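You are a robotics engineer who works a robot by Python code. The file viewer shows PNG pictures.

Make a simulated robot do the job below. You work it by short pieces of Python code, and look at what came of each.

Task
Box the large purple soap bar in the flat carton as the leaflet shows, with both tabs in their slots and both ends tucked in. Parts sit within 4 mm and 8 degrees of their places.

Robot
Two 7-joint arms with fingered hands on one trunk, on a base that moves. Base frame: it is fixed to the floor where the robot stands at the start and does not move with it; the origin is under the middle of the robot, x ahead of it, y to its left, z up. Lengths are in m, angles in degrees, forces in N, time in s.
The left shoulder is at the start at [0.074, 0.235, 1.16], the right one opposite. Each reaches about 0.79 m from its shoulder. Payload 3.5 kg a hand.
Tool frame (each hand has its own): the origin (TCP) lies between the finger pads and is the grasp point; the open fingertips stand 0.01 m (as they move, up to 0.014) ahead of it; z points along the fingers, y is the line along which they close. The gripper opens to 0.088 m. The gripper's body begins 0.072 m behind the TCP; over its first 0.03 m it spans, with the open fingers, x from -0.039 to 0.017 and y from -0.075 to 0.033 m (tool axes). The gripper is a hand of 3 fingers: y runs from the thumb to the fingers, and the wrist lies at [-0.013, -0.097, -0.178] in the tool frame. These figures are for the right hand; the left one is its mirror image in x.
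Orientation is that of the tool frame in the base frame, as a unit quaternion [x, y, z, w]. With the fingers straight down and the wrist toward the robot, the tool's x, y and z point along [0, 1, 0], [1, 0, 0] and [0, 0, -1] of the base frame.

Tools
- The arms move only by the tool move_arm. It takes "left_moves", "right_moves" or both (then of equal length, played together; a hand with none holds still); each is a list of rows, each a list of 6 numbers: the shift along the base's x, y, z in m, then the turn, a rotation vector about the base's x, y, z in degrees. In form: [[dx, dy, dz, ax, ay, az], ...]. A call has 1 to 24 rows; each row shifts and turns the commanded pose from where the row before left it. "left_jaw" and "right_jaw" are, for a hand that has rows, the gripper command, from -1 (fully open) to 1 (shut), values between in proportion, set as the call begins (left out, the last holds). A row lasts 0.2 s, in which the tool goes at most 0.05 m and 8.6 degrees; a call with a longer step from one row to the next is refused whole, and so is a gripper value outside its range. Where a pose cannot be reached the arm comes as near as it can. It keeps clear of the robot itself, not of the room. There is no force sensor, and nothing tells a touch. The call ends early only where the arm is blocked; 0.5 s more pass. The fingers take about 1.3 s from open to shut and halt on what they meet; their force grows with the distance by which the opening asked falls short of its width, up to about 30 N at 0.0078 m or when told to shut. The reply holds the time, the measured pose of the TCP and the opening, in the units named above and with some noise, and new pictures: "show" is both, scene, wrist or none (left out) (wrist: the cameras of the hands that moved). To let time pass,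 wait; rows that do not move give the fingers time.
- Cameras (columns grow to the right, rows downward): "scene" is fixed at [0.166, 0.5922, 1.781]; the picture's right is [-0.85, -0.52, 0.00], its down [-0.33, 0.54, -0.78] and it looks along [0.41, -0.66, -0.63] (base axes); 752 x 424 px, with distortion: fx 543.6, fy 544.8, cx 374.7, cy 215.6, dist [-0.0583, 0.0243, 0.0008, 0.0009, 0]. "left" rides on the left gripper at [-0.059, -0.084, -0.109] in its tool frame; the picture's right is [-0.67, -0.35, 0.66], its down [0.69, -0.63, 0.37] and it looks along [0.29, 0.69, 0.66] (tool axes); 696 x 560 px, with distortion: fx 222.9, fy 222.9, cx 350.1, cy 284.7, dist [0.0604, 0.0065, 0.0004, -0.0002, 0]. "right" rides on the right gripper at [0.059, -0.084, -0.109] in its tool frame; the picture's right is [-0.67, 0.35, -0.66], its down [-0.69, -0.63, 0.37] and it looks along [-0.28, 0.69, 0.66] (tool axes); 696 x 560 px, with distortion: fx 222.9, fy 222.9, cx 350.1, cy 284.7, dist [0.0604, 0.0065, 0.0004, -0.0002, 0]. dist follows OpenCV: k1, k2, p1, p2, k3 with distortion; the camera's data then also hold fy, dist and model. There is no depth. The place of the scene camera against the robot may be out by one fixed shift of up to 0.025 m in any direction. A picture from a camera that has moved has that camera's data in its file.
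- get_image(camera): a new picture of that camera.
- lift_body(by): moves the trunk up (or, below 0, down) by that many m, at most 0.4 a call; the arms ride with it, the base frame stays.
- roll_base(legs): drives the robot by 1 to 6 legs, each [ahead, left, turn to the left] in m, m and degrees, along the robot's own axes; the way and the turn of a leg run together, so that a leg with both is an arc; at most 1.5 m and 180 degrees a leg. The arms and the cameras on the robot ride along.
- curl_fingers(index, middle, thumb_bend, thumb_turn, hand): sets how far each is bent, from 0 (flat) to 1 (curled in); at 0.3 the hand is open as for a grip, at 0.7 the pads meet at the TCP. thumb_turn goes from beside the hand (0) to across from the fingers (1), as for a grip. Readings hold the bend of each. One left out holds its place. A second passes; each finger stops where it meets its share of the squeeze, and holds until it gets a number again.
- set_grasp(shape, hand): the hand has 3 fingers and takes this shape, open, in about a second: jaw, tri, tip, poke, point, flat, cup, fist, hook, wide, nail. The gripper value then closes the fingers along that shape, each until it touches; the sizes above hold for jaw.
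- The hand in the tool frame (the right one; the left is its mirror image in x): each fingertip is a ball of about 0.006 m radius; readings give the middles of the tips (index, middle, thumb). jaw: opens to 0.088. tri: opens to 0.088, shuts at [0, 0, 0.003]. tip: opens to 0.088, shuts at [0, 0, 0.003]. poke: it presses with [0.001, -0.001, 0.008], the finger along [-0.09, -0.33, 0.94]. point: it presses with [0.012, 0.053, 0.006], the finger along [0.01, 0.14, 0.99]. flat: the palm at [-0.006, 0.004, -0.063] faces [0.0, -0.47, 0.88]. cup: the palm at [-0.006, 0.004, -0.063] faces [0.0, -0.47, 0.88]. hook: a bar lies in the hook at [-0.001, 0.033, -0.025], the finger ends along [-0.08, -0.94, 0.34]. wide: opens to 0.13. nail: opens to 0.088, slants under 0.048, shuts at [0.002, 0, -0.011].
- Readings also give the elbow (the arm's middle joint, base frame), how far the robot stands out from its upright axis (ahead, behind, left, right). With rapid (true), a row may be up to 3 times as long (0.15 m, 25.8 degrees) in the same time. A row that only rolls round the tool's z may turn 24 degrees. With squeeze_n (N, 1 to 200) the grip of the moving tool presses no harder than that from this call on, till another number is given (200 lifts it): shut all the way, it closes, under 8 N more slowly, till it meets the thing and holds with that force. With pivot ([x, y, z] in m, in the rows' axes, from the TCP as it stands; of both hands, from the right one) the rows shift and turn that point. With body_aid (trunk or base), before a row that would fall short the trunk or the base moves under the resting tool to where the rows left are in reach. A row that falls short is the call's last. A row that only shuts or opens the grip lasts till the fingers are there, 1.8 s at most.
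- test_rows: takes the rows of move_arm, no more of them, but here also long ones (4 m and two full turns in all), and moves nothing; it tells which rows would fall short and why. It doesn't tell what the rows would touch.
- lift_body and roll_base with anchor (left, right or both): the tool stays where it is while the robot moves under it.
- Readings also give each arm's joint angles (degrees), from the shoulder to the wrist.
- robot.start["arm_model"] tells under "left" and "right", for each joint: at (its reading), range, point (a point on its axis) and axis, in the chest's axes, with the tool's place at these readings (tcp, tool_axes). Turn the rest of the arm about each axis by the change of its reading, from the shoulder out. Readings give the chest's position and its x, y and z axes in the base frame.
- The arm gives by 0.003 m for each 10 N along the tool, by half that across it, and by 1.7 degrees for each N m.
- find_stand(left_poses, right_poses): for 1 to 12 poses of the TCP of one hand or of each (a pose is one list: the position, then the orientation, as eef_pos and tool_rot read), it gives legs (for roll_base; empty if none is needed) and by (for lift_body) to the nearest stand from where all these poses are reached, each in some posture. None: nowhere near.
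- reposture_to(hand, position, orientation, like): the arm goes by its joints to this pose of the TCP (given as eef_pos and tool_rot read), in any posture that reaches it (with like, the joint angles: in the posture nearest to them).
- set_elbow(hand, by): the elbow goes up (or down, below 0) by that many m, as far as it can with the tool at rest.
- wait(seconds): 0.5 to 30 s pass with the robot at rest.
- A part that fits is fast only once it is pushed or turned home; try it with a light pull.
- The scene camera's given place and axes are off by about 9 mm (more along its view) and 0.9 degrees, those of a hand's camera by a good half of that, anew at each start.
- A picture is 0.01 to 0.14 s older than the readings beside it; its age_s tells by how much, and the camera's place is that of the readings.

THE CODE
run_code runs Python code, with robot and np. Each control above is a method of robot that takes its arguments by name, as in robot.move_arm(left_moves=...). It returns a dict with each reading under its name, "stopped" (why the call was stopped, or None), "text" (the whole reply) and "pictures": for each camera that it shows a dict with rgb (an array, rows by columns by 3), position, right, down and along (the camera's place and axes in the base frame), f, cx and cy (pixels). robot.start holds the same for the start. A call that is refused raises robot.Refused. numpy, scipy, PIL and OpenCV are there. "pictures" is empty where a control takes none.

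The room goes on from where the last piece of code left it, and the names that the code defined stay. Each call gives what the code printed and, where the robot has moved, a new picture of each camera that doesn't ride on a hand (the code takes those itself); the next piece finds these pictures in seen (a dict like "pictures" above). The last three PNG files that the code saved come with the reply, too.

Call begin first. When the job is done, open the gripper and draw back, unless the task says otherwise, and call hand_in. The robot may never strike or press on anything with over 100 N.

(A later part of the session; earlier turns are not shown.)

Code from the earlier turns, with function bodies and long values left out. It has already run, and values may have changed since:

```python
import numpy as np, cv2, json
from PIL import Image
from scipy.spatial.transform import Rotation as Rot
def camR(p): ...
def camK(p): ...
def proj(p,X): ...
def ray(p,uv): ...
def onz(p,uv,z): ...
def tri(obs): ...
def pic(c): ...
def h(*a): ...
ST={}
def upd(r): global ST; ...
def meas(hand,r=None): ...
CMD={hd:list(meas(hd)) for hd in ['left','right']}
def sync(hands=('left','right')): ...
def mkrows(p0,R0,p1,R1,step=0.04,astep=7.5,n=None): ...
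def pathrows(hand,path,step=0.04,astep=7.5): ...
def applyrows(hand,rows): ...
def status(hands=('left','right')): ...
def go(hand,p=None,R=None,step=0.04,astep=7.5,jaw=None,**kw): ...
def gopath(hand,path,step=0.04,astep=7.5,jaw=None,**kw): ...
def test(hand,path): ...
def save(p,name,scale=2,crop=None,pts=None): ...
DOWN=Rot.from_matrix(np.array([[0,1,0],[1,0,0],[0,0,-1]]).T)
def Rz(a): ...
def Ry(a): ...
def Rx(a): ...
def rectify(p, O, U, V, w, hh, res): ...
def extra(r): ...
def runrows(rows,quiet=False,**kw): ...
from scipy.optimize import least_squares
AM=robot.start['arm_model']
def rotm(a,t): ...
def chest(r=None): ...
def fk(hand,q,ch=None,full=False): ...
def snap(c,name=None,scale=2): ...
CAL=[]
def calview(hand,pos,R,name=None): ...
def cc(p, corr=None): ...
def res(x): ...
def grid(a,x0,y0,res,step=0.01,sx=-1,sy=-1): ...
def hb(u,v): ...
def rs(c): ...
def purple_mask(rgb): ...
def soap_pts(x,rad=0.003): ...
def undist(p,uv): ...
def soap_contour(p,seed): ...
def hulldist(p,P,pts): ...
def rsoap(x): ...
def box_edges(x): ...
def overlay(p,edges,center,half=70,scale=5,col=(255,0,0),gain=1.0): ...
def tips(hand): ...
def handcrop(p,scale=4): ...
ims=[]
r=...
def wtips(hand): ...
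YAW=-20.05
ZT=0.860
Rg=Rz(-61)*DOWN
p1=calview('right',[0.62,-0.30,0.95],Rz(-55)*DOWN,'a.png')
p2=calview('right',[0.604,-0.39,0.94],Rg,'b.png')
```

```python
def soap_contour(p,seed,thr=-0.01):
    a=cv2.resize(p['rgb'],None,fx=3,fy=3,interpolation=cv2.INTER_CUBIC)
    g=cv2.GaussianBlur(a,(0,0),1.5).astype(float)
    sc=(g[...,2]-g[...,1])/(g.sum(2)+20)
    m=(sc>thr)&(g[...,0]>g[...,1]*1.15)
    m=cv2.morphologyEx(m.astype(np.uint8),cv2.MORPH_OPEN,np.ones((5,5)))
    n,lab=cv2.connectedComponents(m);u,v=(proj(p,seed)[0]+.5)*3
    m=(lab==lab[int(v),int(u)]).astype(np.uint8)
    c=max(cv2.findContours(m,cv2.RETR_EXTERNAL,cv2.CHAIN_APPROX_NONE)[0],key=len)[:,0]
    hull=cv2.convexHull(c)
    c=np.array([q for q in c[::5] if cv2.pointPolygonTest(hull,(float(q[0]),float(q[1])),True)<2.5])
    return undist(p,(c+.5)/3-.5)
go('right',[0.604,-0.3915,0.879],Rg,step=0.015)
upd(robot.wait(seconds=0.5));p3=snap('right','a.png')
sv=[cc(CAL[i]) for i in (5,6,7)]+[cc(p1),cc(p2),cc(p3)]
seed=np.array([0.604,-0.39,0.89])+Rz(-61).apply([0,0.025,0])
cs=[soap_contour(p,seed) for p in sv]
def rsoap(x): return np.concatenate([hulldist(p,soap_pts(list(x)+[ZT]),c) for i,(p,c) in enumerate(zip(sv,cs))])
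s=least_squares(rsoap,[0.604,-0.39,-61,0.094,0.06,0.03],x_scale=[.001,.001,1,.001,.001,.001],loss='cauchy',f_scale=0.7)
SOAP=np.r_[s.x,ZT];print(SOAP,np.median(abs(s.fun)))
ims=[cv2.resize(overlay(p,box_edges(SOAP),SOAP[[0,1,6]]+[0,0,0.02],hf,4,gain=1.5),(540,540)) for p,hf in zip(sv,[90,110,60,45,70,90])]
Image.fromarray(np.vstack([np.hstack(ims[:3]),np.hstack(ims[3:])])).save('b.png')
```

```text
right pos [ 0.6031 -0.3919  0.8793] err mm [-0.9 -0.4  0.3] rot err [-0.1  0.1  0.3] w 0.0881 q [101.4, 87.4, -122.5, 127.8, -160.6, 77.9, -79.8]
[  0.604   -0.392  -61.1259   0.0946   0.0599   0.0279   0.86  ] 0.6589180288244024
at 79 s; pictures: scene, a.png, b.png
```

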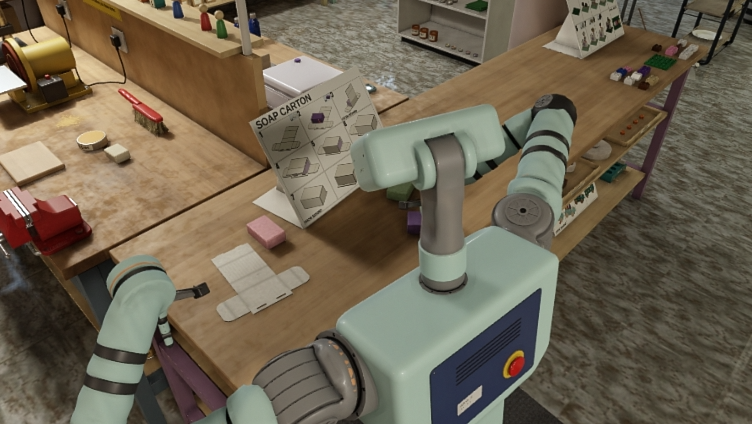

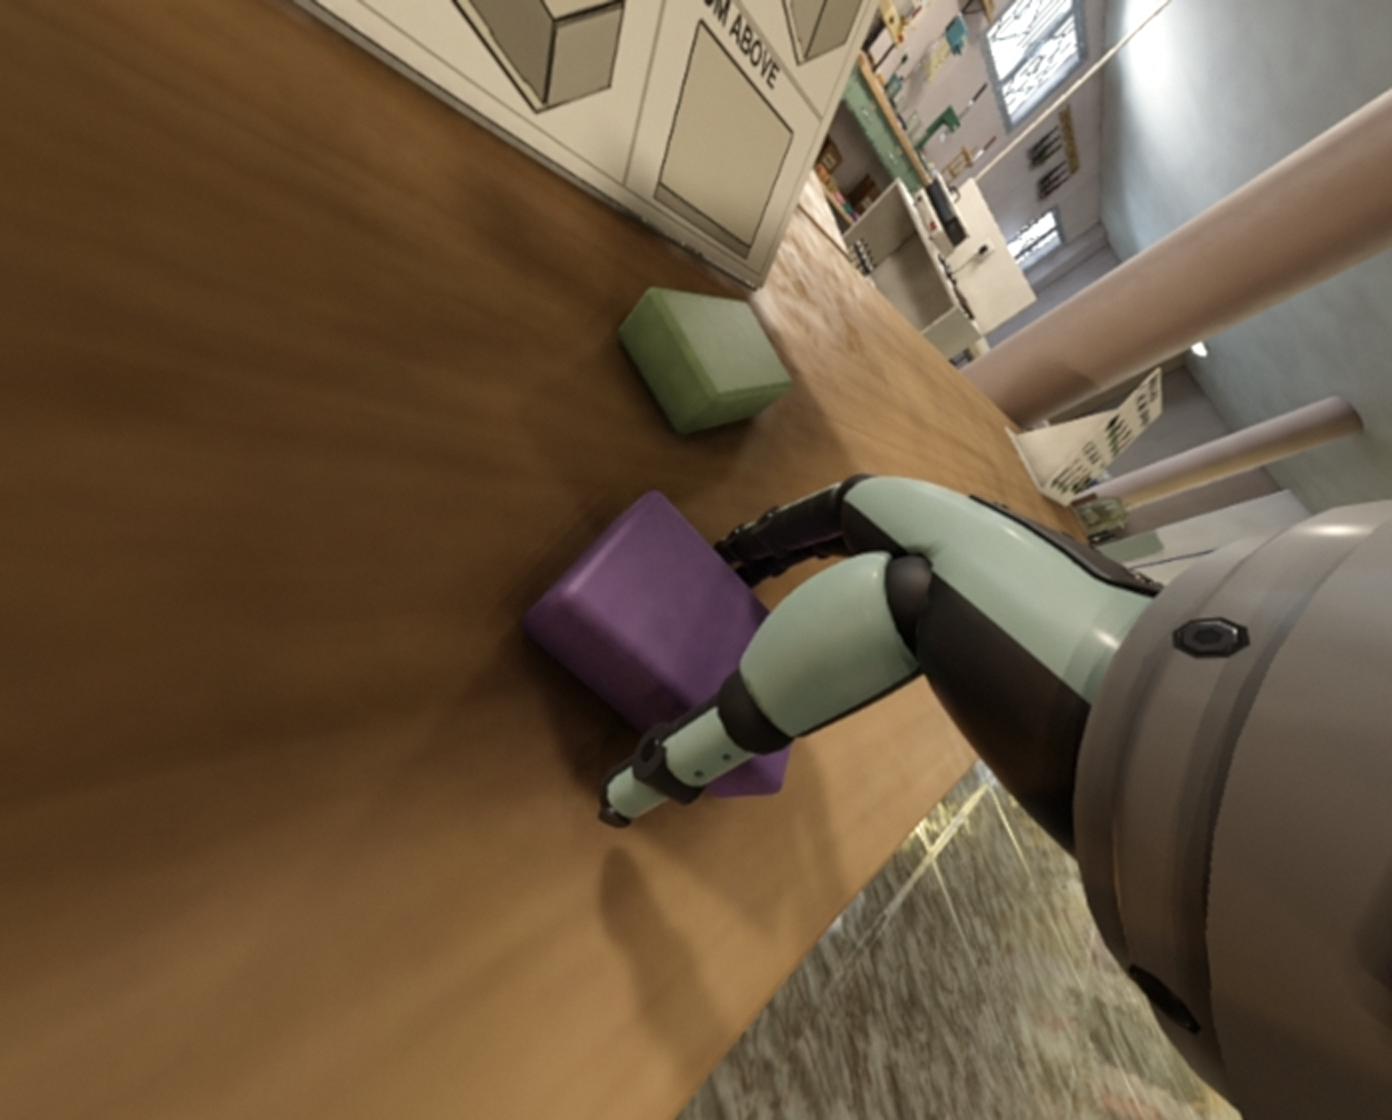

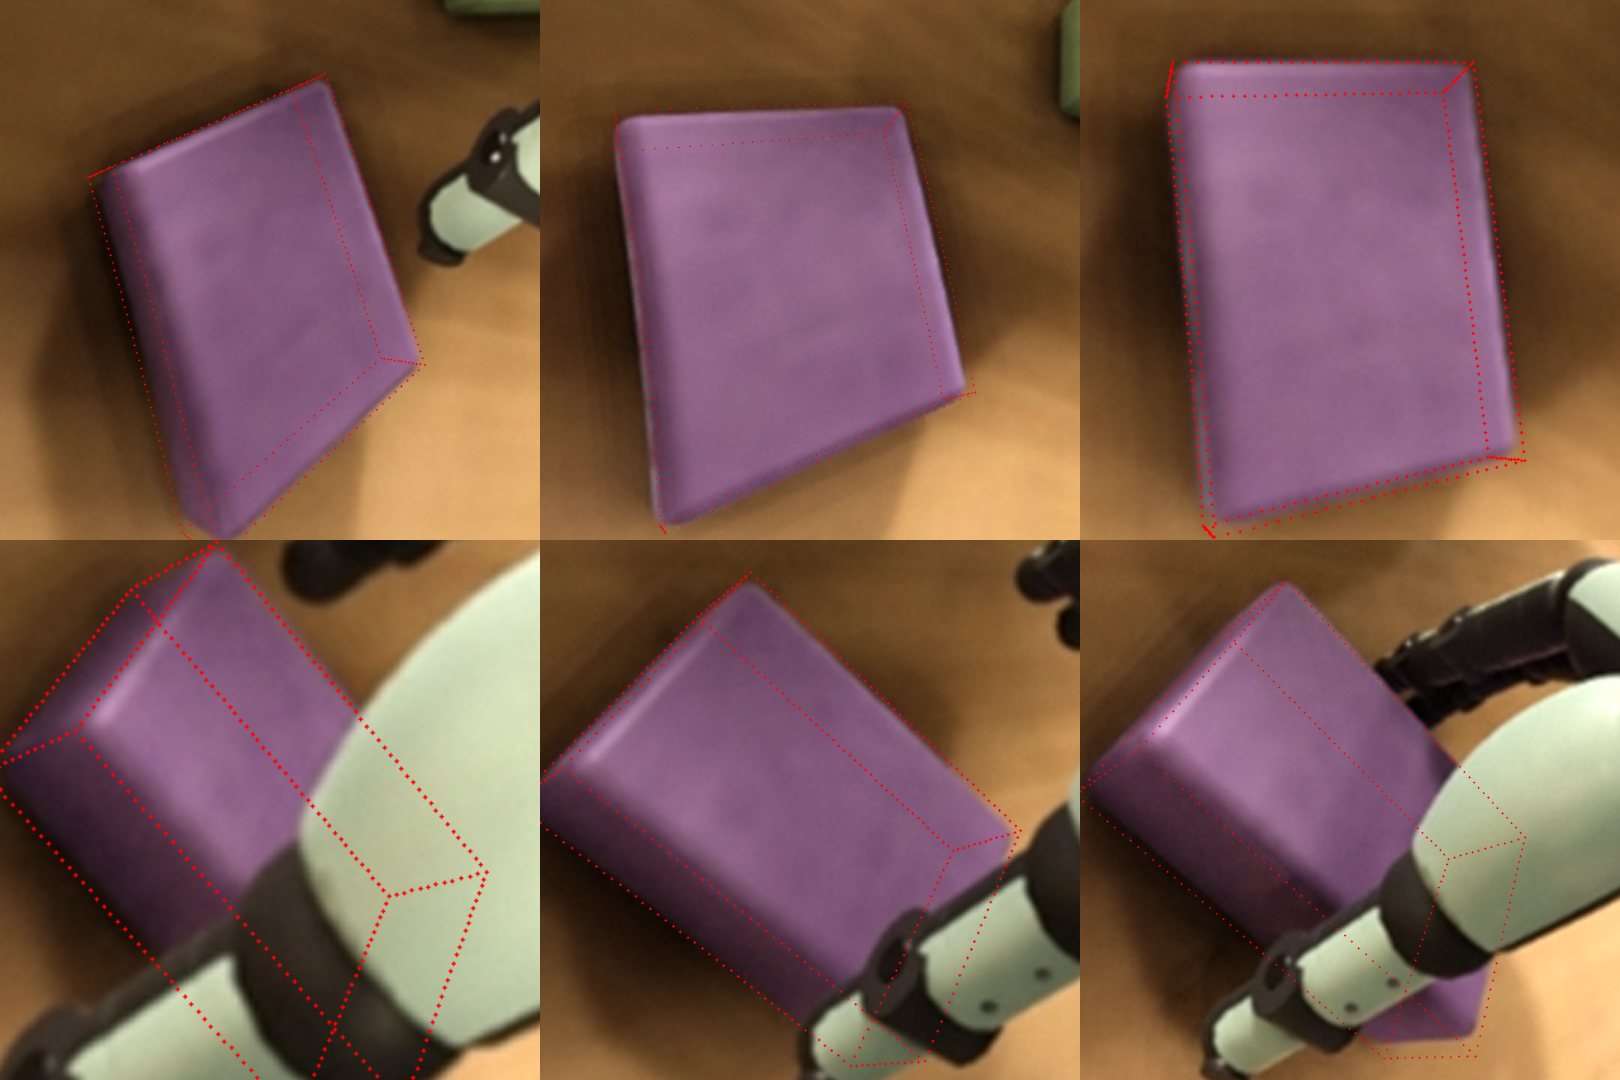

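```python
r=upd(robot.move_arm(right_moves=[[0]*6],right_jaw=1,squeeze_n=15));print(r['right_width'],tips('right').tolist(),extra(r))
upd(robot.wait(seconds=0.5));print(ST['right_width'],tips('right').tolist())
GRASP=meas('right');print(GRASP[0])
pg=snap('right')
go('right',[0.604,-0.3915,0.93],step=0.012)
print(ST['right_width'],tips('right').tolist())
pg2=snap('right')
Image.fromarray(np.hstack([handcrop(pg,3),handcrop(pg2,3)])).save('a.png')
```

```text
0.053 [[0.0057, 0.0332, 0.0032], [-0.0091, 0.0342, 0.0029], [-0.0004, -0.0321, 0.0028]] {}
0.0528 [[0.0057, 0.0332, 0.0032], [-0.0097, 0.0342, 0.0026], [-0.0004, -0.0321, 0.0028]]
[ 0.6031 -0.3918  0.8794]
right pos [ 0.6034 -0.3918  0.9319] err mm [-0.6 -0.3  1.9] rot err [-0.1  0.1  0.4] w 0.0528 q [110.8, 92.6, -122.8, 130.7, -153.8, 81.5, -88.9]
0.0528 [[0.0057, 0.0332, 0.0032], [-0.0097, 0.0342, 0.0026], [-0.0004, -0.0321, 0.0028]]
at 83 s; pictures: scene, a.png
```

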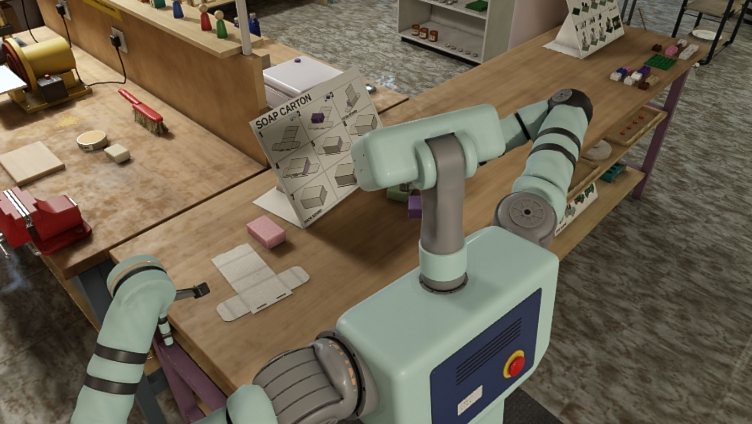

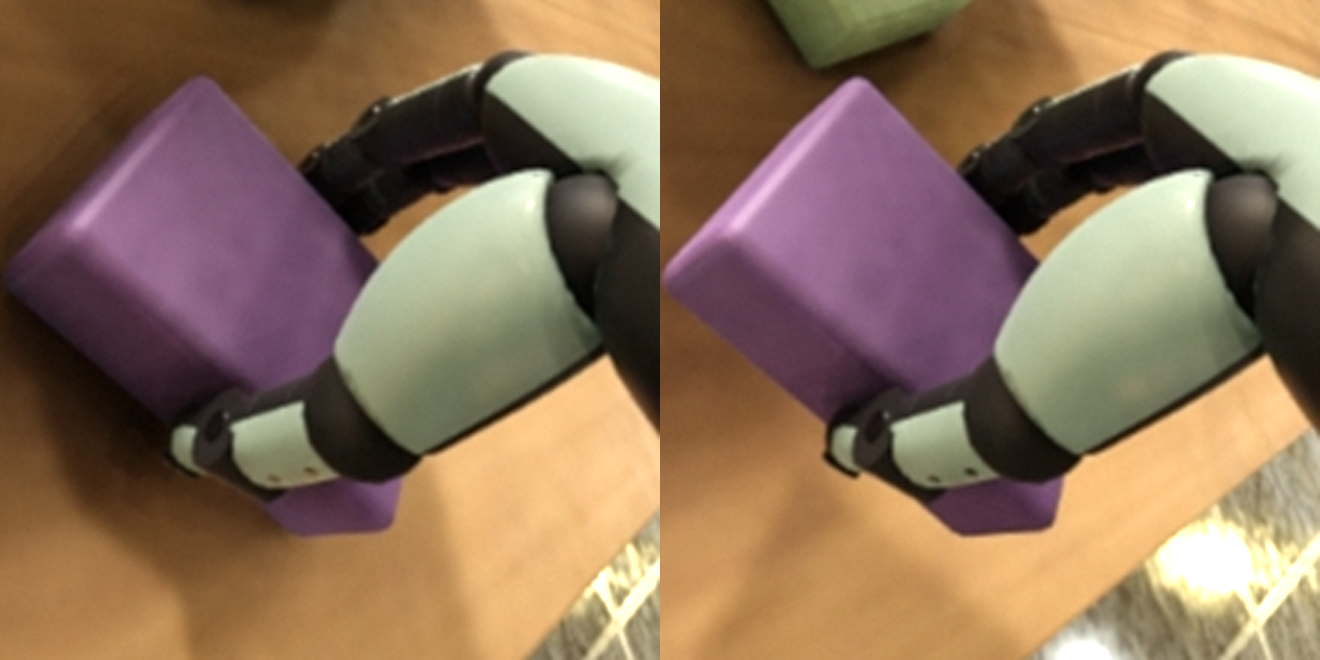

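```python
def CW(u,v,w=0):
    # carton coords in mm -> world ; w above carton's inner surface
    return CO+Rz(YAW).apply(np.array([u,v,w],float)/1000)
CO=np.array([0.8372,-0.0042,0.8623])
Rc=Rz(YAW)*DOWN
tg=CW(-32.7,0,0)
gopath('right',[([0.68,-0.25,0.96],Rz(-40)*DOWN),([tg[0],tg[1],0.94],Rc),([tg[0],tg[1],0.905],Rc)],step=0.025,astep=5)
print(ST['right_width'],tips('right').tolist())
go('left',[0.86,0.19,0.93],Rz(-75)*DOWN)
upd(robot.wait(seconds=0.5))
pl=snap('left','a.png');pr=snap('right','b.png');ps=snap('scene')
```

```text
right pos [0.8061 0.0067 0.9045] err mm [-0.4 -0.3 -0.5] rot err [-0.1 -0.1 -0.1] w 0.0525 q [111.2, 21.1, -103.7, 94.2, -140.6, 79.0, -92.1]
0.0525 [[0.0057, 0.0332, 0.0032], [-0.0097, 0.0342, 0.0026], [-0.0004, -0.0321, 0.0028]]
left pos [0.8593 0.1905 0.9296] err mm [-0.7  0.5 -0.4] rot err [-0.4  0.3  0.1] w 0.0878 q [35.0, 27.5, 11.9, 106.5, 108.4, -135.6, 17.8]
at 91 s; pictures: scene, a.png, b.png
```

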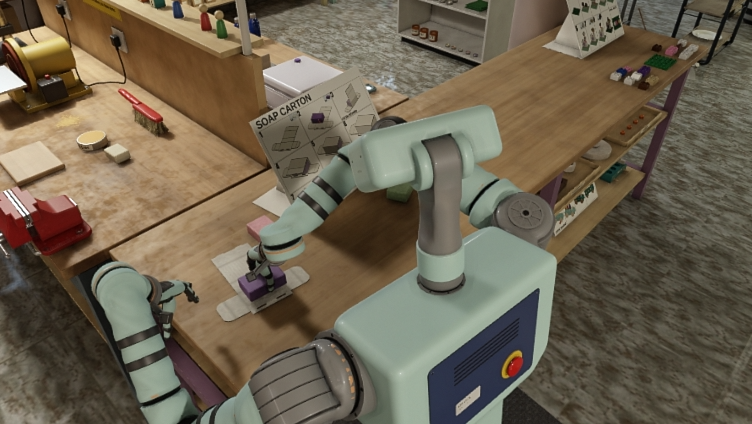

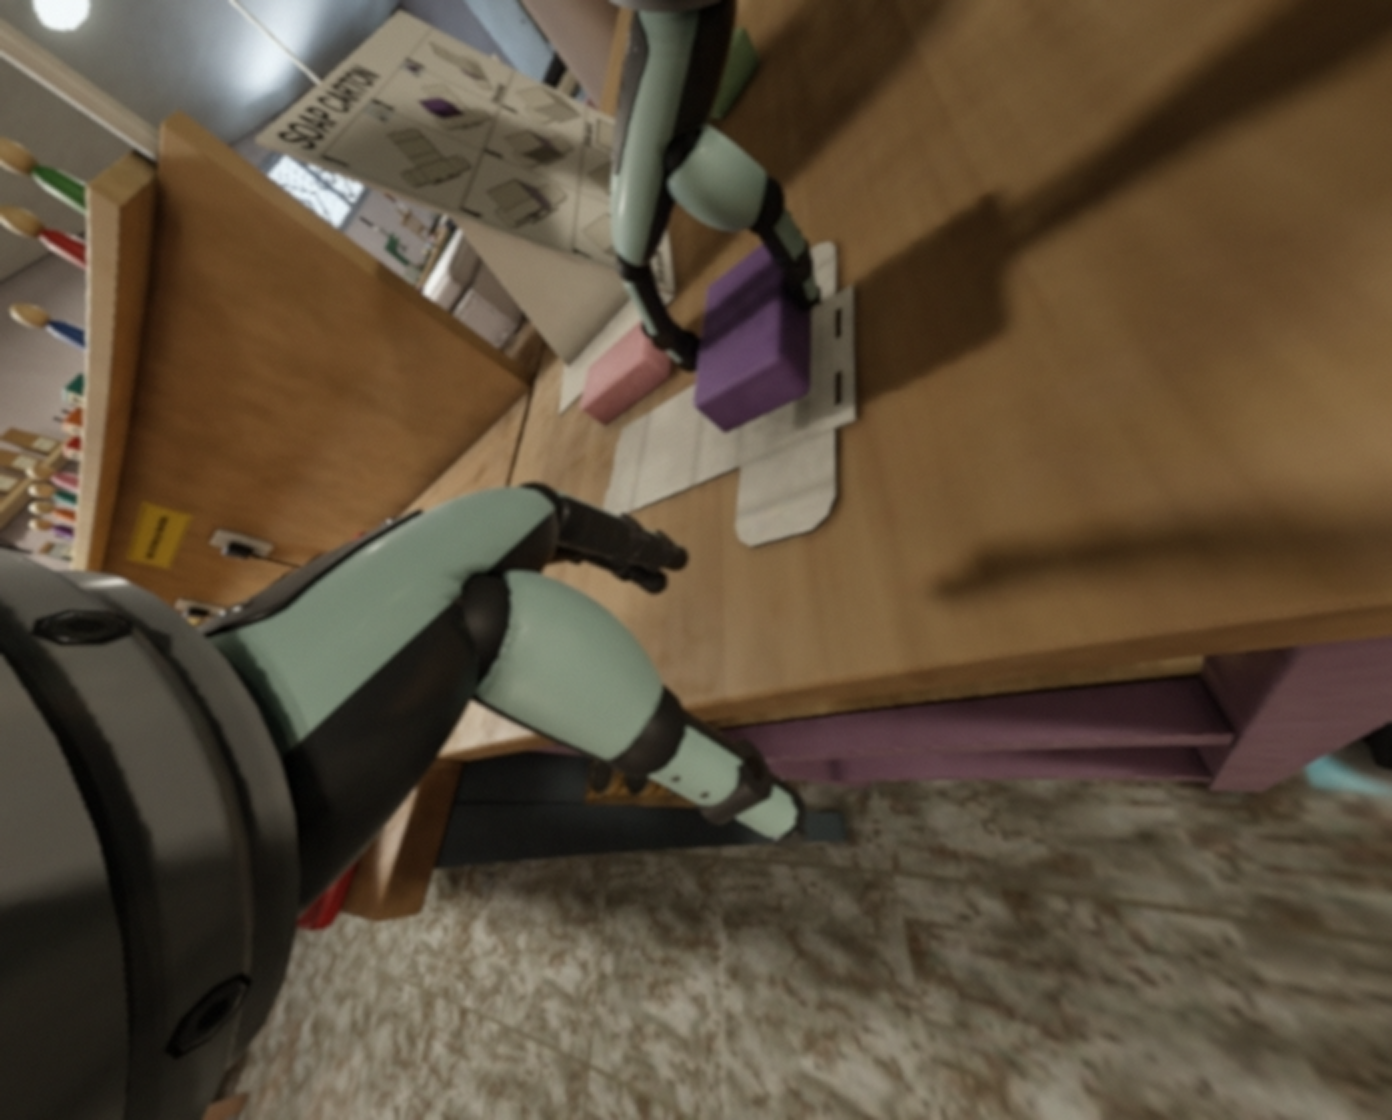

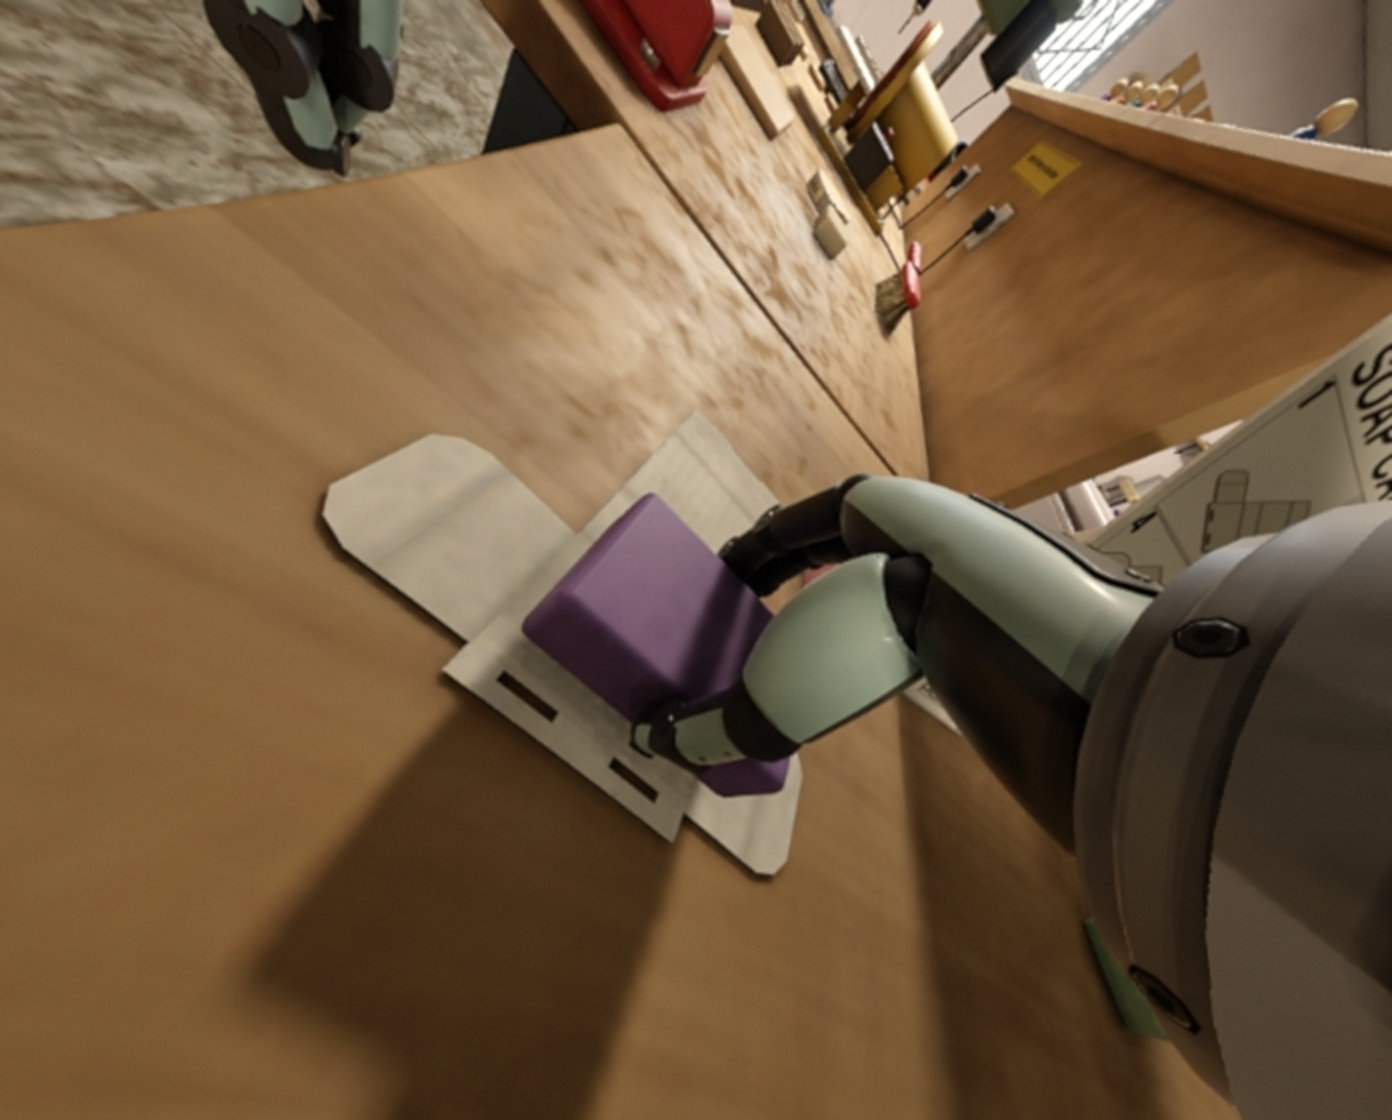

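```python
DIM=dict(L=51.2,u0=1.5,H=40.,T=66.5,F=37.7,tab=3.,lip=-74.3,s0=-67.5,s1=-63.5,fu=-63.2,E=36.5,G=23.8)
def carton(st,D=None):
    D=D or DIM
    L=D['L'];P={}
    P['base']=[(D['lip'],L,0),(D['lip'],-L,0),(D['u0'],-L,0),(D['u0'],L,0)]
    for s in (1,-1): P['slot%d'%s]=[(D['s0'],s*13.5,0),(D['s0'],s*37.5,0),(D['s1'],s*37.5,0),(D['s1'],s*13.5,0)]
    q=np.array([D['u0'],0.]);a=0;Lw=L-0.4
    for nm,k,ln in (('back','a1',D['H']),('top','a2',D['T']),('front','a3',D['F'])):
        a+=np.radians(st[k]);d=np.array([np.cos(a),np.sin(a)]);q2=q+d*ln
        if nm!='front': P[nm]=[(q[0],Lw,q[1]),(q[0],-Lw,q[1]),(q2[0],-Lw,q2[1]),(q2[0],Lw,q2[1])]
        else:
            q3=q2+d*D['tab']
            f=lambda z,v:(z[0],v,z[1])
            P[nm]=[f(q,Lw),f(q,-Lw),f(q2,-Lw),f(q2,-36.5),f(q3,-34.5),f(q3,-16.5),f(q2,-14.5),f(q2,14.5),f(q3,16.5),f(q3,34.5),f(q2,36.5),f(q2,Lw)]
        q=q2
    for s,k in ((1,'l'),(-1,'r')):
        a=np.radians(st[k+'1']);d=np.array([np.cos(a),np.sin(a)]);q=np.array([L,0.]);q2=q+d*D['E']
        f=lambda u,z:(u,s*z[0],z[1]);fu=D['fu']
        P[k+'flap']=[f(0,q),f(fu,q),f(fu,q2),f(0,q2)]
        a+=np.radians(st[k+'2']);d=np.array([np.cos(a),np.sin(a)]);G=D['G']
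        P[k+'tongue']=[f(0,q2),f(fu,q2),f(fu,q2+d*(G-16.5)),f(fu+4,q2+d*(G-5.8)),f(fu+12,q2+d*G),f(-12,q2+d*G),f(-4,q2+d*(G-5.8)),f(0,q2+d*(G-16.5))]
    R=Rz(st['yaw'])*Ry(st.get('pitch',0))*Rx(st.get('roll',0))
    return {k:R.apply(np.array(v,float)/1000)+[st['x'],st['y'],st['z']] for k,v in P.items()}
CS=dict(x=0.8372,y=-0.0042,z=0.8623,yaw=-20.05,a1=0,a2=0,a3=0,l1=0,l2=0,r1=0,r2=0)
def cedges(st,only=None):
    return [(v[i],v[(i+1)%len(v)]) for k,v in carton(st).items() if only is None or k in only for i in range(len(v))]
def CW(u,v,w=0,st=None):
    st=st or CS
    return np.array([st['x'],st['y'],st['z']])+Rz(st['yaw']).apply(np.array([u,v,w],float)/1000)
def WC(X,st=None):
    st=st or CS
    return Rz(st['yaw']).inv().apply(np.array(X)-[st['x'],st['y'],st['z']])*1000
go('right',[tg[0],tg[1],0.885],step=0.008)
go('left',[0.84,0.14,0.92],Rz(-75)*DOWN)
upd(robot.wait(seconds=0.5))
pl=cc(snap('left'));pr=cc(snap('right'));ps=cc(snap('scene'))
pT,RT=meas('right');print(WC(pT))
sx=np.array([pT[0],pT[1],YAW,0.092,0.056,0.032,pT[2]-0.0194])
E=cedges(CS)+box_edges(sx)
Image.fromarray(overlay(pl,E,CW(-32,0,10),100,6)).save('a.png');Image.fromarray(overlay(pr,E,CW(-32,0,10),150,4)).save('b.png');Image.fromarray(overlay(ps,E,CW(-32,0,10),60,8)).save('c.png')
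```

```text
right pos [0.8061 0.0056 0.8854] err mm [-0.4 -1.4  0.4] rot err [-0.1 -0.1 -0.1] w 0.0525 q [109.4, 19.7, -104.9, 93.2, -142.4, 78.2, -90.5]
left pos [0.8385 0.1401 0.9221] err mm [-1.5  0.1  2.1] rot err [-0.3  0.2  0.1] w 0.0878 q [35.5, 22.1, 6.3, 110.2, 101.6, -133.9, 21.5]
[-32.5064  -1.6441  23.1   ]
at 93 s; pictures: scene, a.png, b.png, c.png
```

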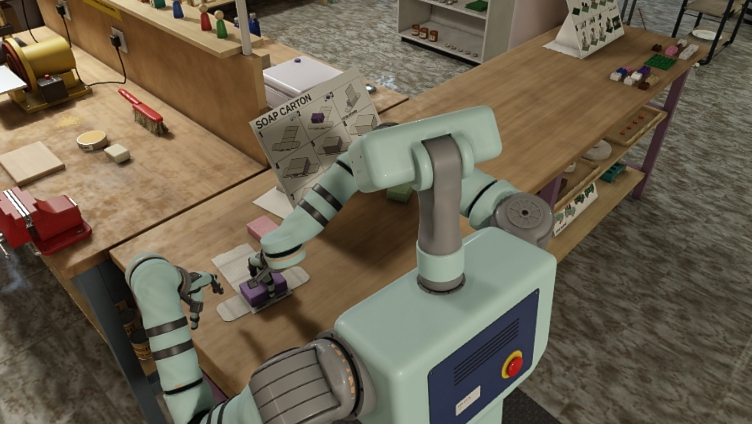

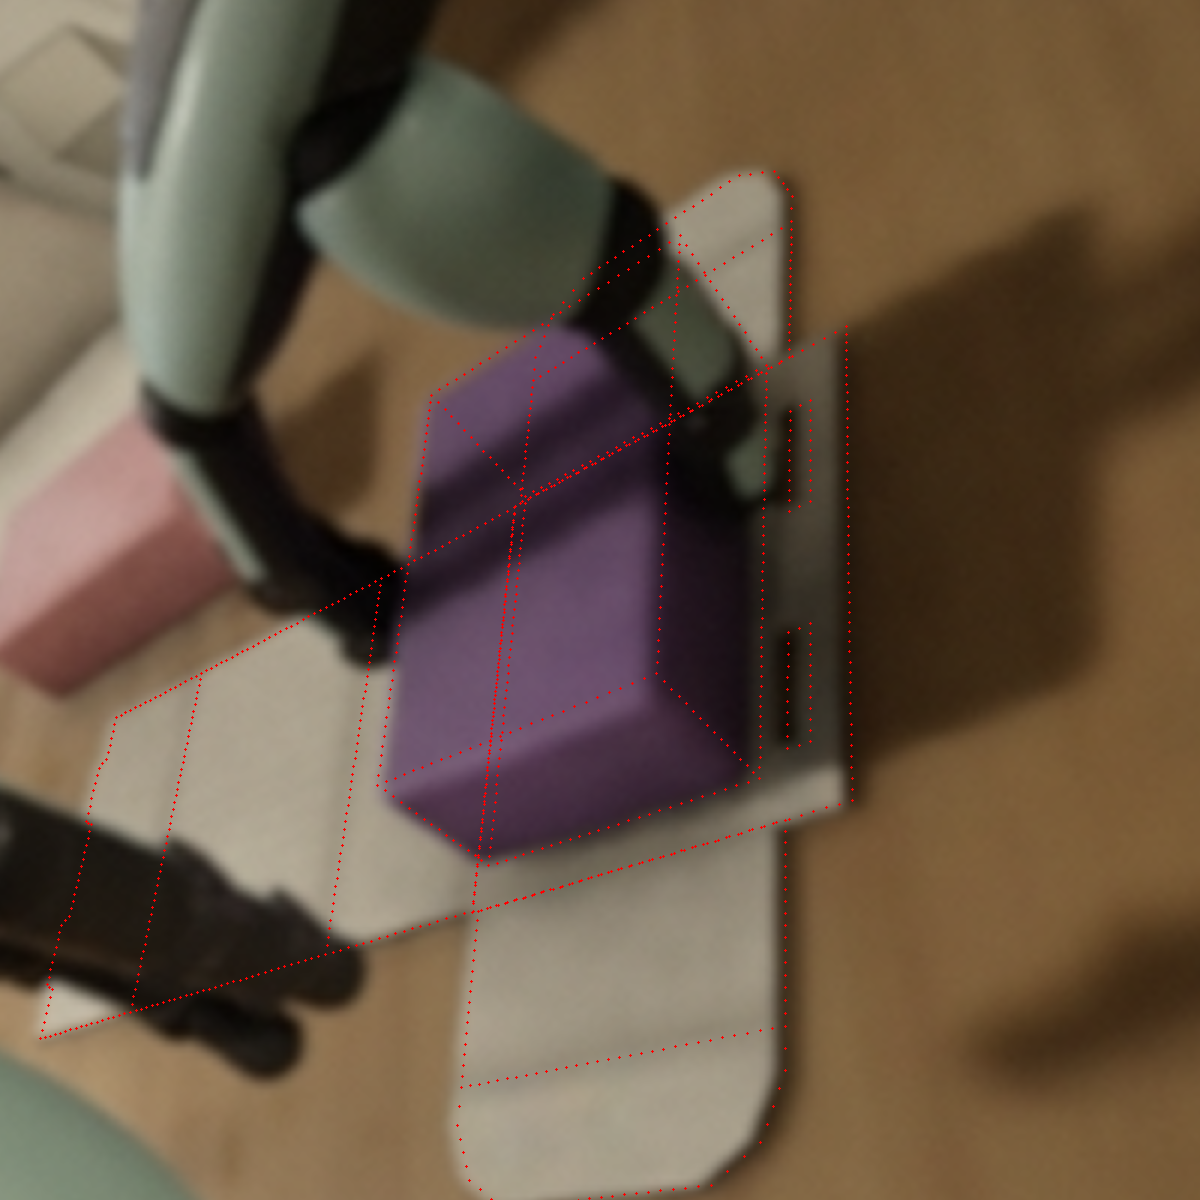

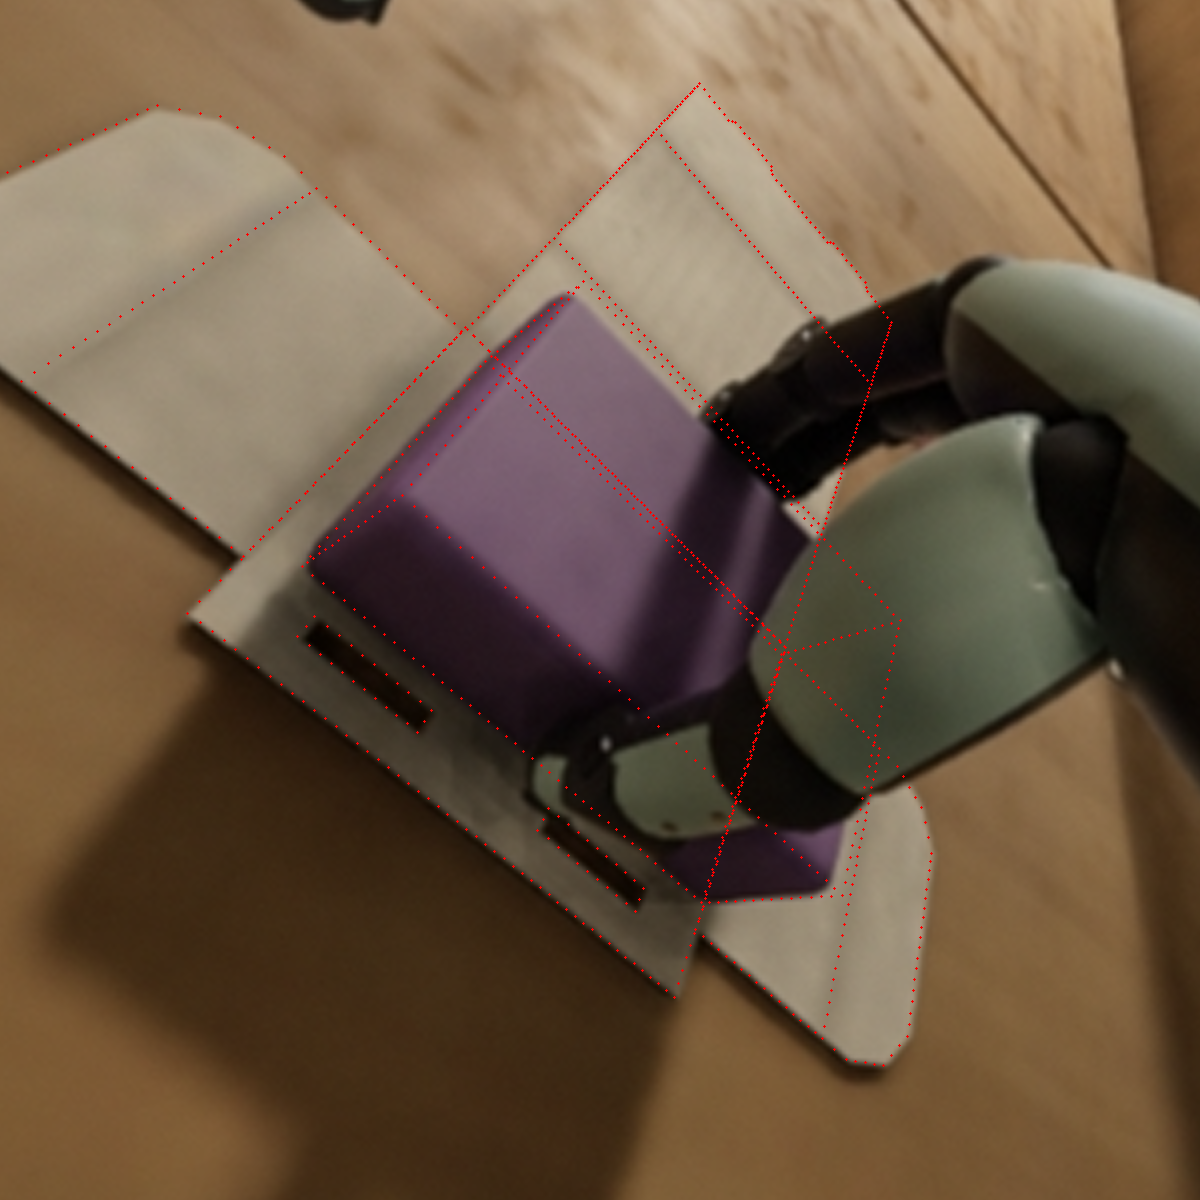

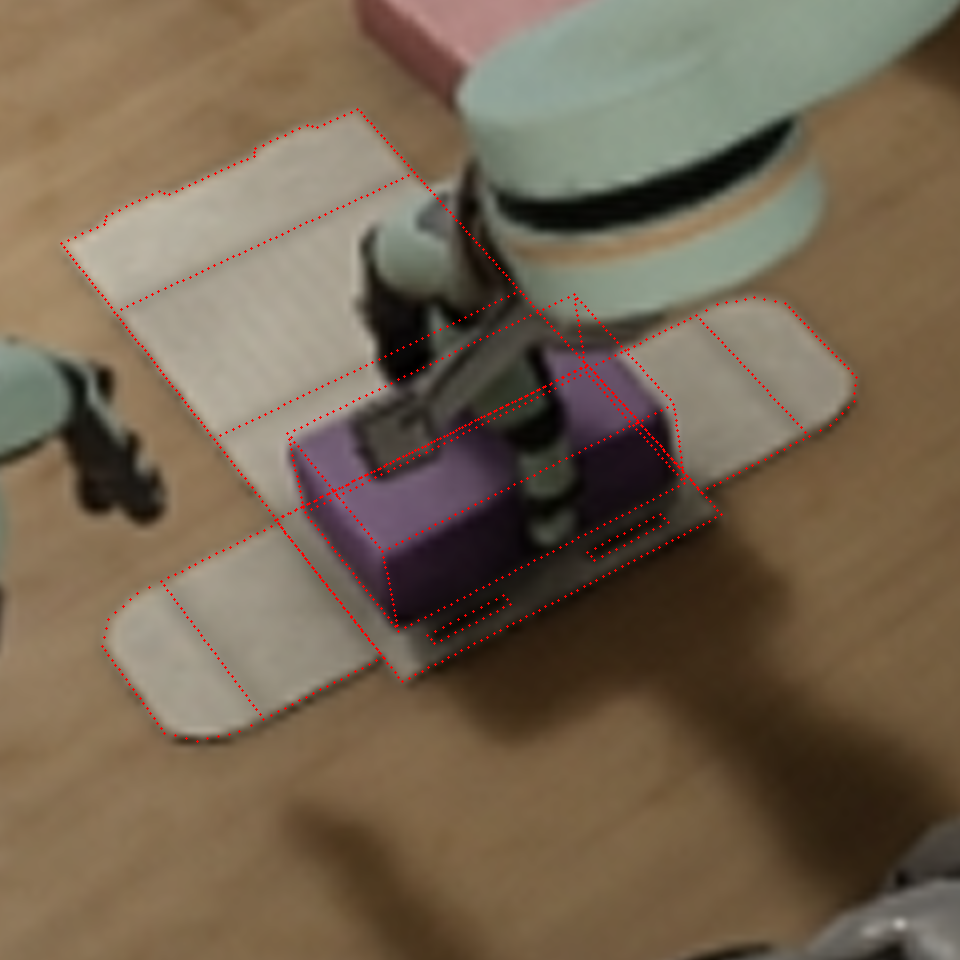

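```python
t2=CW(-32.3,0.0,0)
go('right',[t2[0],t2[1],0.8815],step=0.002)
print(WC(meas('right')[0]))
r=upd(robot.move_arm(right_moves=[[0]*6],right_jaw=-0.75));print(r['right_width'],tips('right').tolist())
go('right',[t2[0],t2[1],0.93],step=0.012)
VS=[]
upd(robot.wait(seconds=0.5));VS+= [snap('right'),snap('left')]
VS.append(calview('right',[0.80,-0.09,0.93],Rz(-5)*DOWN))
VS.append(calview('left',[0.84,0.09,0.93],Rz(-35)*DOWN))
ps=snap('scene')
sx=np.r_[CW(-32.3,0)[:2],YAW,0.090,0.055,0.031,0.8623]
E=cedges(CS)+box_edges(sx)
ims=[cv2.resize(overlay(cc(p),E,CW(-32,0,10),110,4),(700,700),interpolation=cv2.INTER_AREA) for p in VS]
Image.fromarray(np.vstack([np.hstack(ims[:2]),np.hstack(ims[2:])])).save('a.png')
```

```text
right pos [0.8061 0.0059 0.8819] err mm [-0.8 -1.   0.4] rot err [-0.1 -0.1 -0.1] w 0.0523 q [109.2, 19.5, -105.0, 93.0, -142.5, 78.1, -90.3]
[-32.6778  -1.1744  19.6   ]
0.0777 [[0.0055, 0.0458, 0.003], [-0.0099, 0.0442, 0.003], [0.0004, -0.0448, 0.0032]]
right pos [0.8065 0.0047 0.9301] err mm [-0.4 -2.2  0.1] rot err [-0.1 -0.1 -0.1] w 0.0783 q [114.3, 22.8, -102.6, 95.5, -137.5, 79.7, -94.0]
right pos [ 0.8007 -0.0905  0.929 ] err mm [ 0.7 -0.5 -1. ] rot err [-0.2 -0.3  0.4] w 0.0783 q [109.3, 42.7, -104.7, 106.2, -140.2, 62.4, -106.2]
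left pos [0.8395 0.0902 0.9305] err mm [-0.5  0.2  0.5] rot err [-0.2 -0.1  0.3] w 0.0878 q [36.8, 12.4, -4.0, 118.2, 66.8, -134.3, 57.8]
at 102 s; pictures: scene, a.png
```

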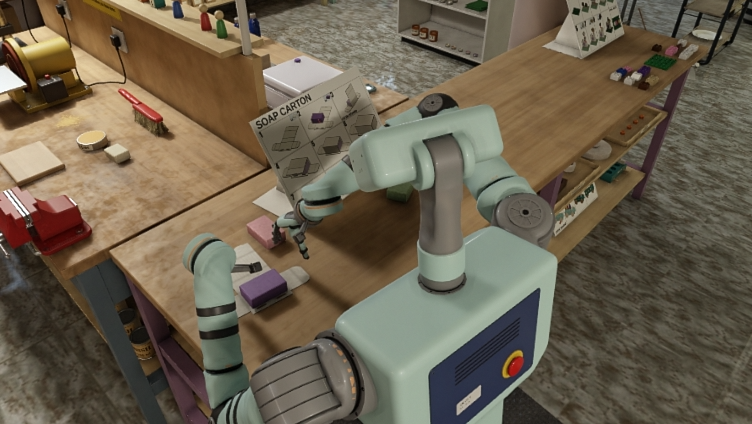

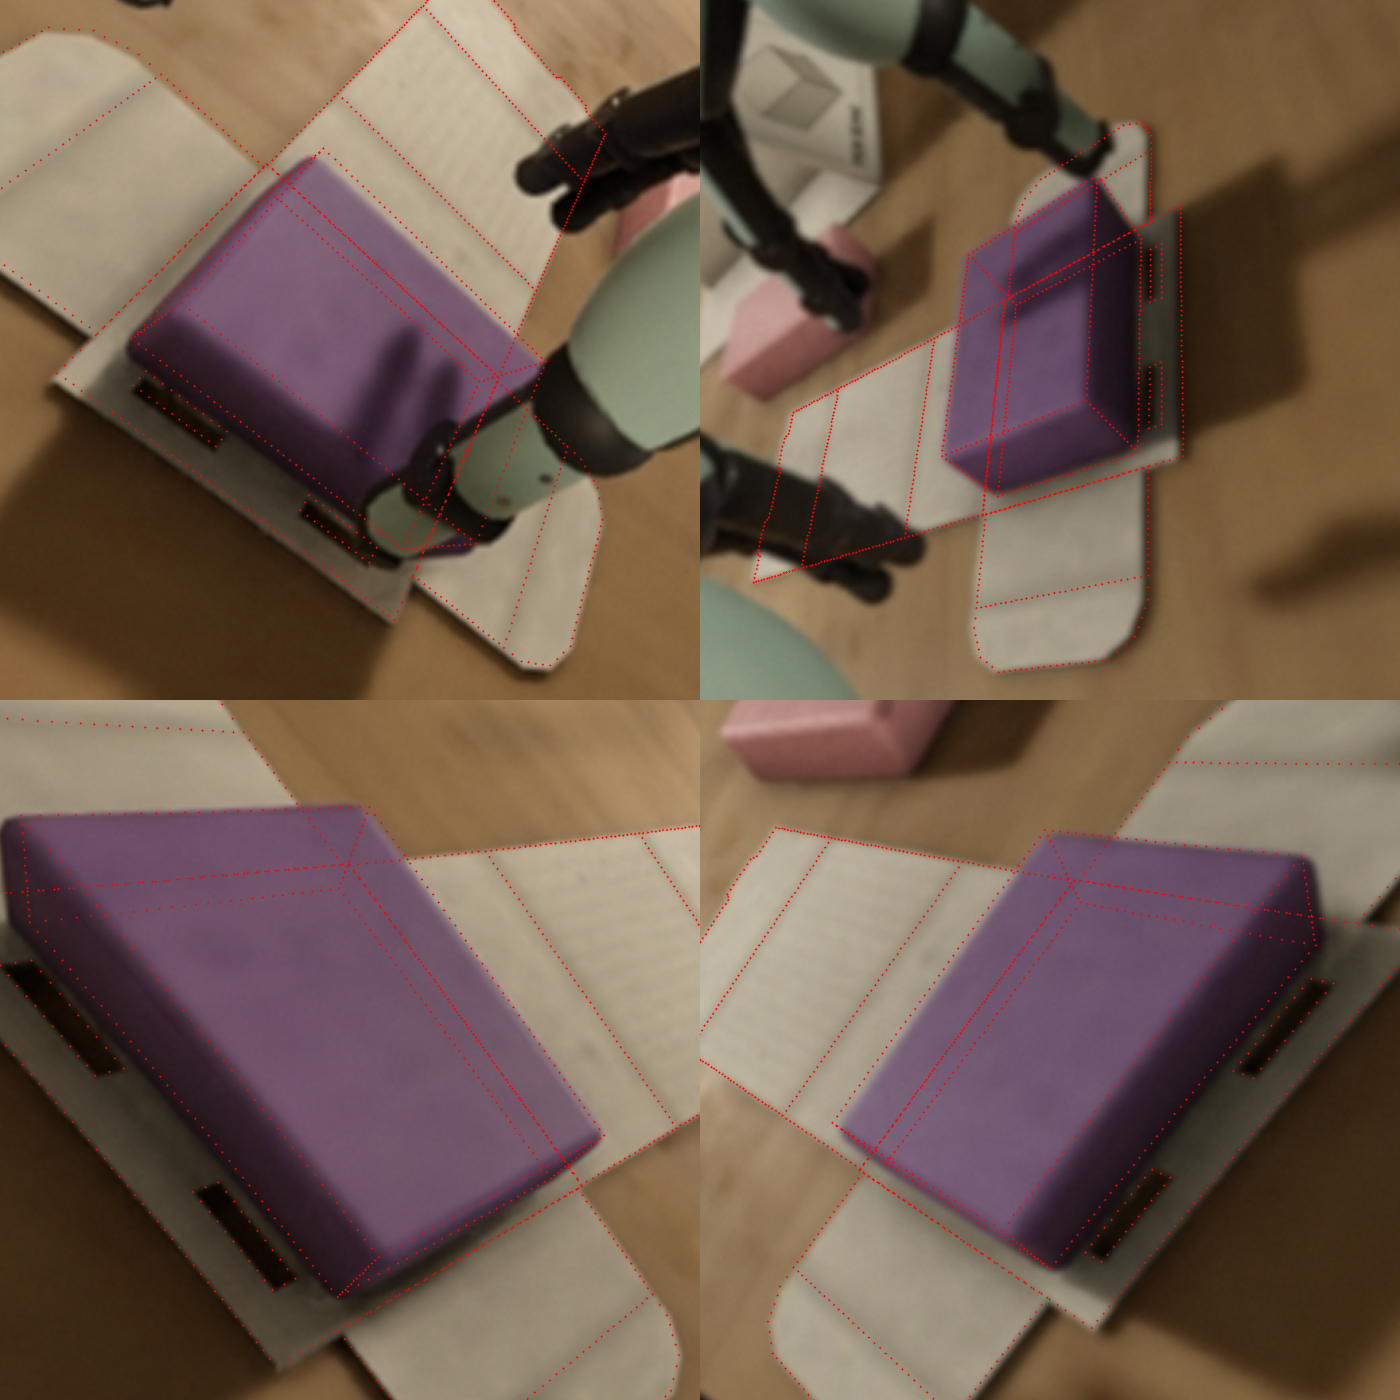

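```python
def ik(hand,p,R,q0,ch=None,w_null=0.0,iters=60):
    ch=ch or chest();rng=np.array(AM[hand]['range']);q=np.array(q0,float);Rm=R.as_matrix();mid=rng.mean(1);hw=(rng[:,1]-rng[:,0])/2
    for it in range(iters):
        pp,Rt,pts,axs=fk(hand,q,ch,True)
        e=np.r_[p-pp,0.2*Rot.from_matrix(Rm@Rt.T).as_rotvec()]
        J=np.vstack([np.cross(axs,pp-pts).T,0.2*axs.T])
        Jp=J.T@np.linalg.inv(J@J.T+1e-5*np.eye(6))
        dq=Jp@e
        if w_null and it<iters-8:
            g=-((q-mid)/hw)**7; dq+=(np.eye(7)-Jp@J)@g*w_null
        n=np.abs(dq).max()
        if n>0.4: dq*=0.4/n
        q=np.clip(q+np.degrees(dq),rng[:,0],rng[:,1])
    return q,np.linalg.norm(e),np.minimum(q-rng[:,0],rng[:,1]-q).min()
def postures(hand,p,R,n=14,seed=0,ch=None,show=True):
    rs=np.random.RandomState(seed);rng=np.array(AM[hand]['range']);out=[]
    for i in range(n):
        q0=ST[hand+'_joint angles'] if i==0 else rng[:,0]+(rng[:,1]-rng[:,0])*(0.15+0.7*rs.rand(7))
        q,e,m=ik(hand,np.array(p),R,q0,ch,w_null=0.3)
        if e<1e-3 and not any(np.abs(q-o[0]).max()<25 for o in out):
            out.append((q,m,fk(hand,q,ch,True)[2][3]))
    if show:
        for q,m,el in out: print('   ',np.round(q),'margin',round(m),'elbow',np.round(el,2))
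    return out
def CR(yaw=0,pitch=0,roll=0):
    # tool orientation: yaw relative to carton u; pitch>0 tips fingers toward wrist side (claw back), <0 fingers point ahead
    return Rz(CS['yaw']+yaw)*Ry(pitch)*Rx(roll)*DOWN
for yaw,pit in ((45,-15),(70,-20),(90,-20),(90,0)):
    print('right',yaw,pit);postures('right',CW(-32,-25,40),CR(yaw,pit))
for pit in (0,15):
    print('left',pit);postures('left',CW(130,0,0),CR(0,pit))
```

```text
right 45 -15
    [  85.   42.  -86.  108. -163.   51. -124.] margin 1 elbow [ 0.54 -0.33  1.13]
    [ 93.  42. -96. 108.  39. -46.  92.] margin 36 elbow [ 0.55 -0.32  1.16]
    [ 31. -18.  -9. 106. 158.  98. 127.] margin 5 elbow [ 0.44 -0.08  0.89]
    [ 41.  11. -30. 107.  49. -87.  34.] margin 34 elbow [ 0.46 -0.22  0.91]
right 70 -20
    [  94.   45. -101.  100. -134.    8. -138.] margin 30 elbow [ 0.54 -0.33  1.17]
    [ 100.   43. -108.  100.   -8.   -5.  107.] margin 39 elbow [ 0.55 -0.32  1.19]
    [ 41.  11. -21.  98.  76. -83.  -2.] margin 34 elbow [ 0.47 -0.22  0.91]
    [ 52.  30. -43.  99.  79. -58.   4.] margin 45 elbow [ 0.48 -0.31  0.97]
    [  47.   23.  -33.   99. -140.   69.  144.] margin 24 elbow [ 0.47 -0.28  0.94]
right 90 -20
    [ 110.   34. -126.   85. -131.  -33. -116.] margin 21 elbow [ 0.57 -0.27  1.23]
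    [ 101.   39. -111.   86.    2.   27.   72.] margin 36 elbow [ 0.56 -0.3   1.19]
    [ 48.  10. -17.  84.  98. -95. -20.] margin 33 elbow [ 0.5  -0.22  0.93]
    [ 57.  27. -41.  85. 108. -69. -25.] margin 50 elbow [ 0.51 -0.29  0.99]
    [  56.   26.  -39.   85. -111.   71.  116.] margin 49 elbow [ 0.51 -0.29  0.98]
right 90 0
    [ 109.   33. -112.   83.  -41.   33.  118.] margin 35 elbow [ 0.58 -0.26  1.22]
    [ 54. -19.  10.  81. 146. 139.  65.] margin 4 elbow [ 0.52 -0.08  0.95]
    [ 63.  20. -39.  82.  99. -93.  -5.] margin 43 elbow [ 0.54 -0.26  1.  ]
    [ 125.   21. -140.   82. -139.  -33.  -93.] margin 7 elbow [ 0.58 -0.18  1.28]
    [  55.    2.  -16.   81.   89. -118.   -3.] margin 25 elbow [ 0.53 -0.18  0.95]
    [  72.   29.  -56.   82. -116.   76.  129.] margin 43 elbow [ 0.55 -0.29  1.05]
left 0
    [ 62.  11. -25.  62.  39. -88.  60.] margin 34 elbow [0.69 0.22 0.99]
    [ 87.  30. -85.  63.  73. -63.  82.] margin 53 elbow [0.75 0.24 1.12]
    [ 63. -19.  29.  62. 127.  82. 158.] margin 4 elbow [0.62 0.11 0.99]
    [ 100.   28. -110.   63. -121.   48. -119.] margin 37 elbow [0.75 0.22 1.17]
left 15
    [ 75.   8. -23.  38.  51. -91.  53.] margin 31 elbow [0.71 0.17 1.05]
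    [ 82.  16. -57.  38.  79. -82.  59.] margin 36 elbow [0.73 0.19 1.08]
    [ 83. -15.  58.  38. 108.  85. 156.] margin 8 elbow [0.66 0.1  1.06]
    [  96.   19. -102.   38. -100.   63. -157.] margin 15 elbow [0.73 0.18 1.14]
    [ 78. -11.  39.  38.  -5. -90.  32.] margin 12 elbow [0.67 0.12 1.05]
    [ 89. -17.  80.  38. -41. -78.  19.] margin 6 elbow [0.65 0.09 1.08]
at 102 s; pictures: none, as the robot has not moved
```

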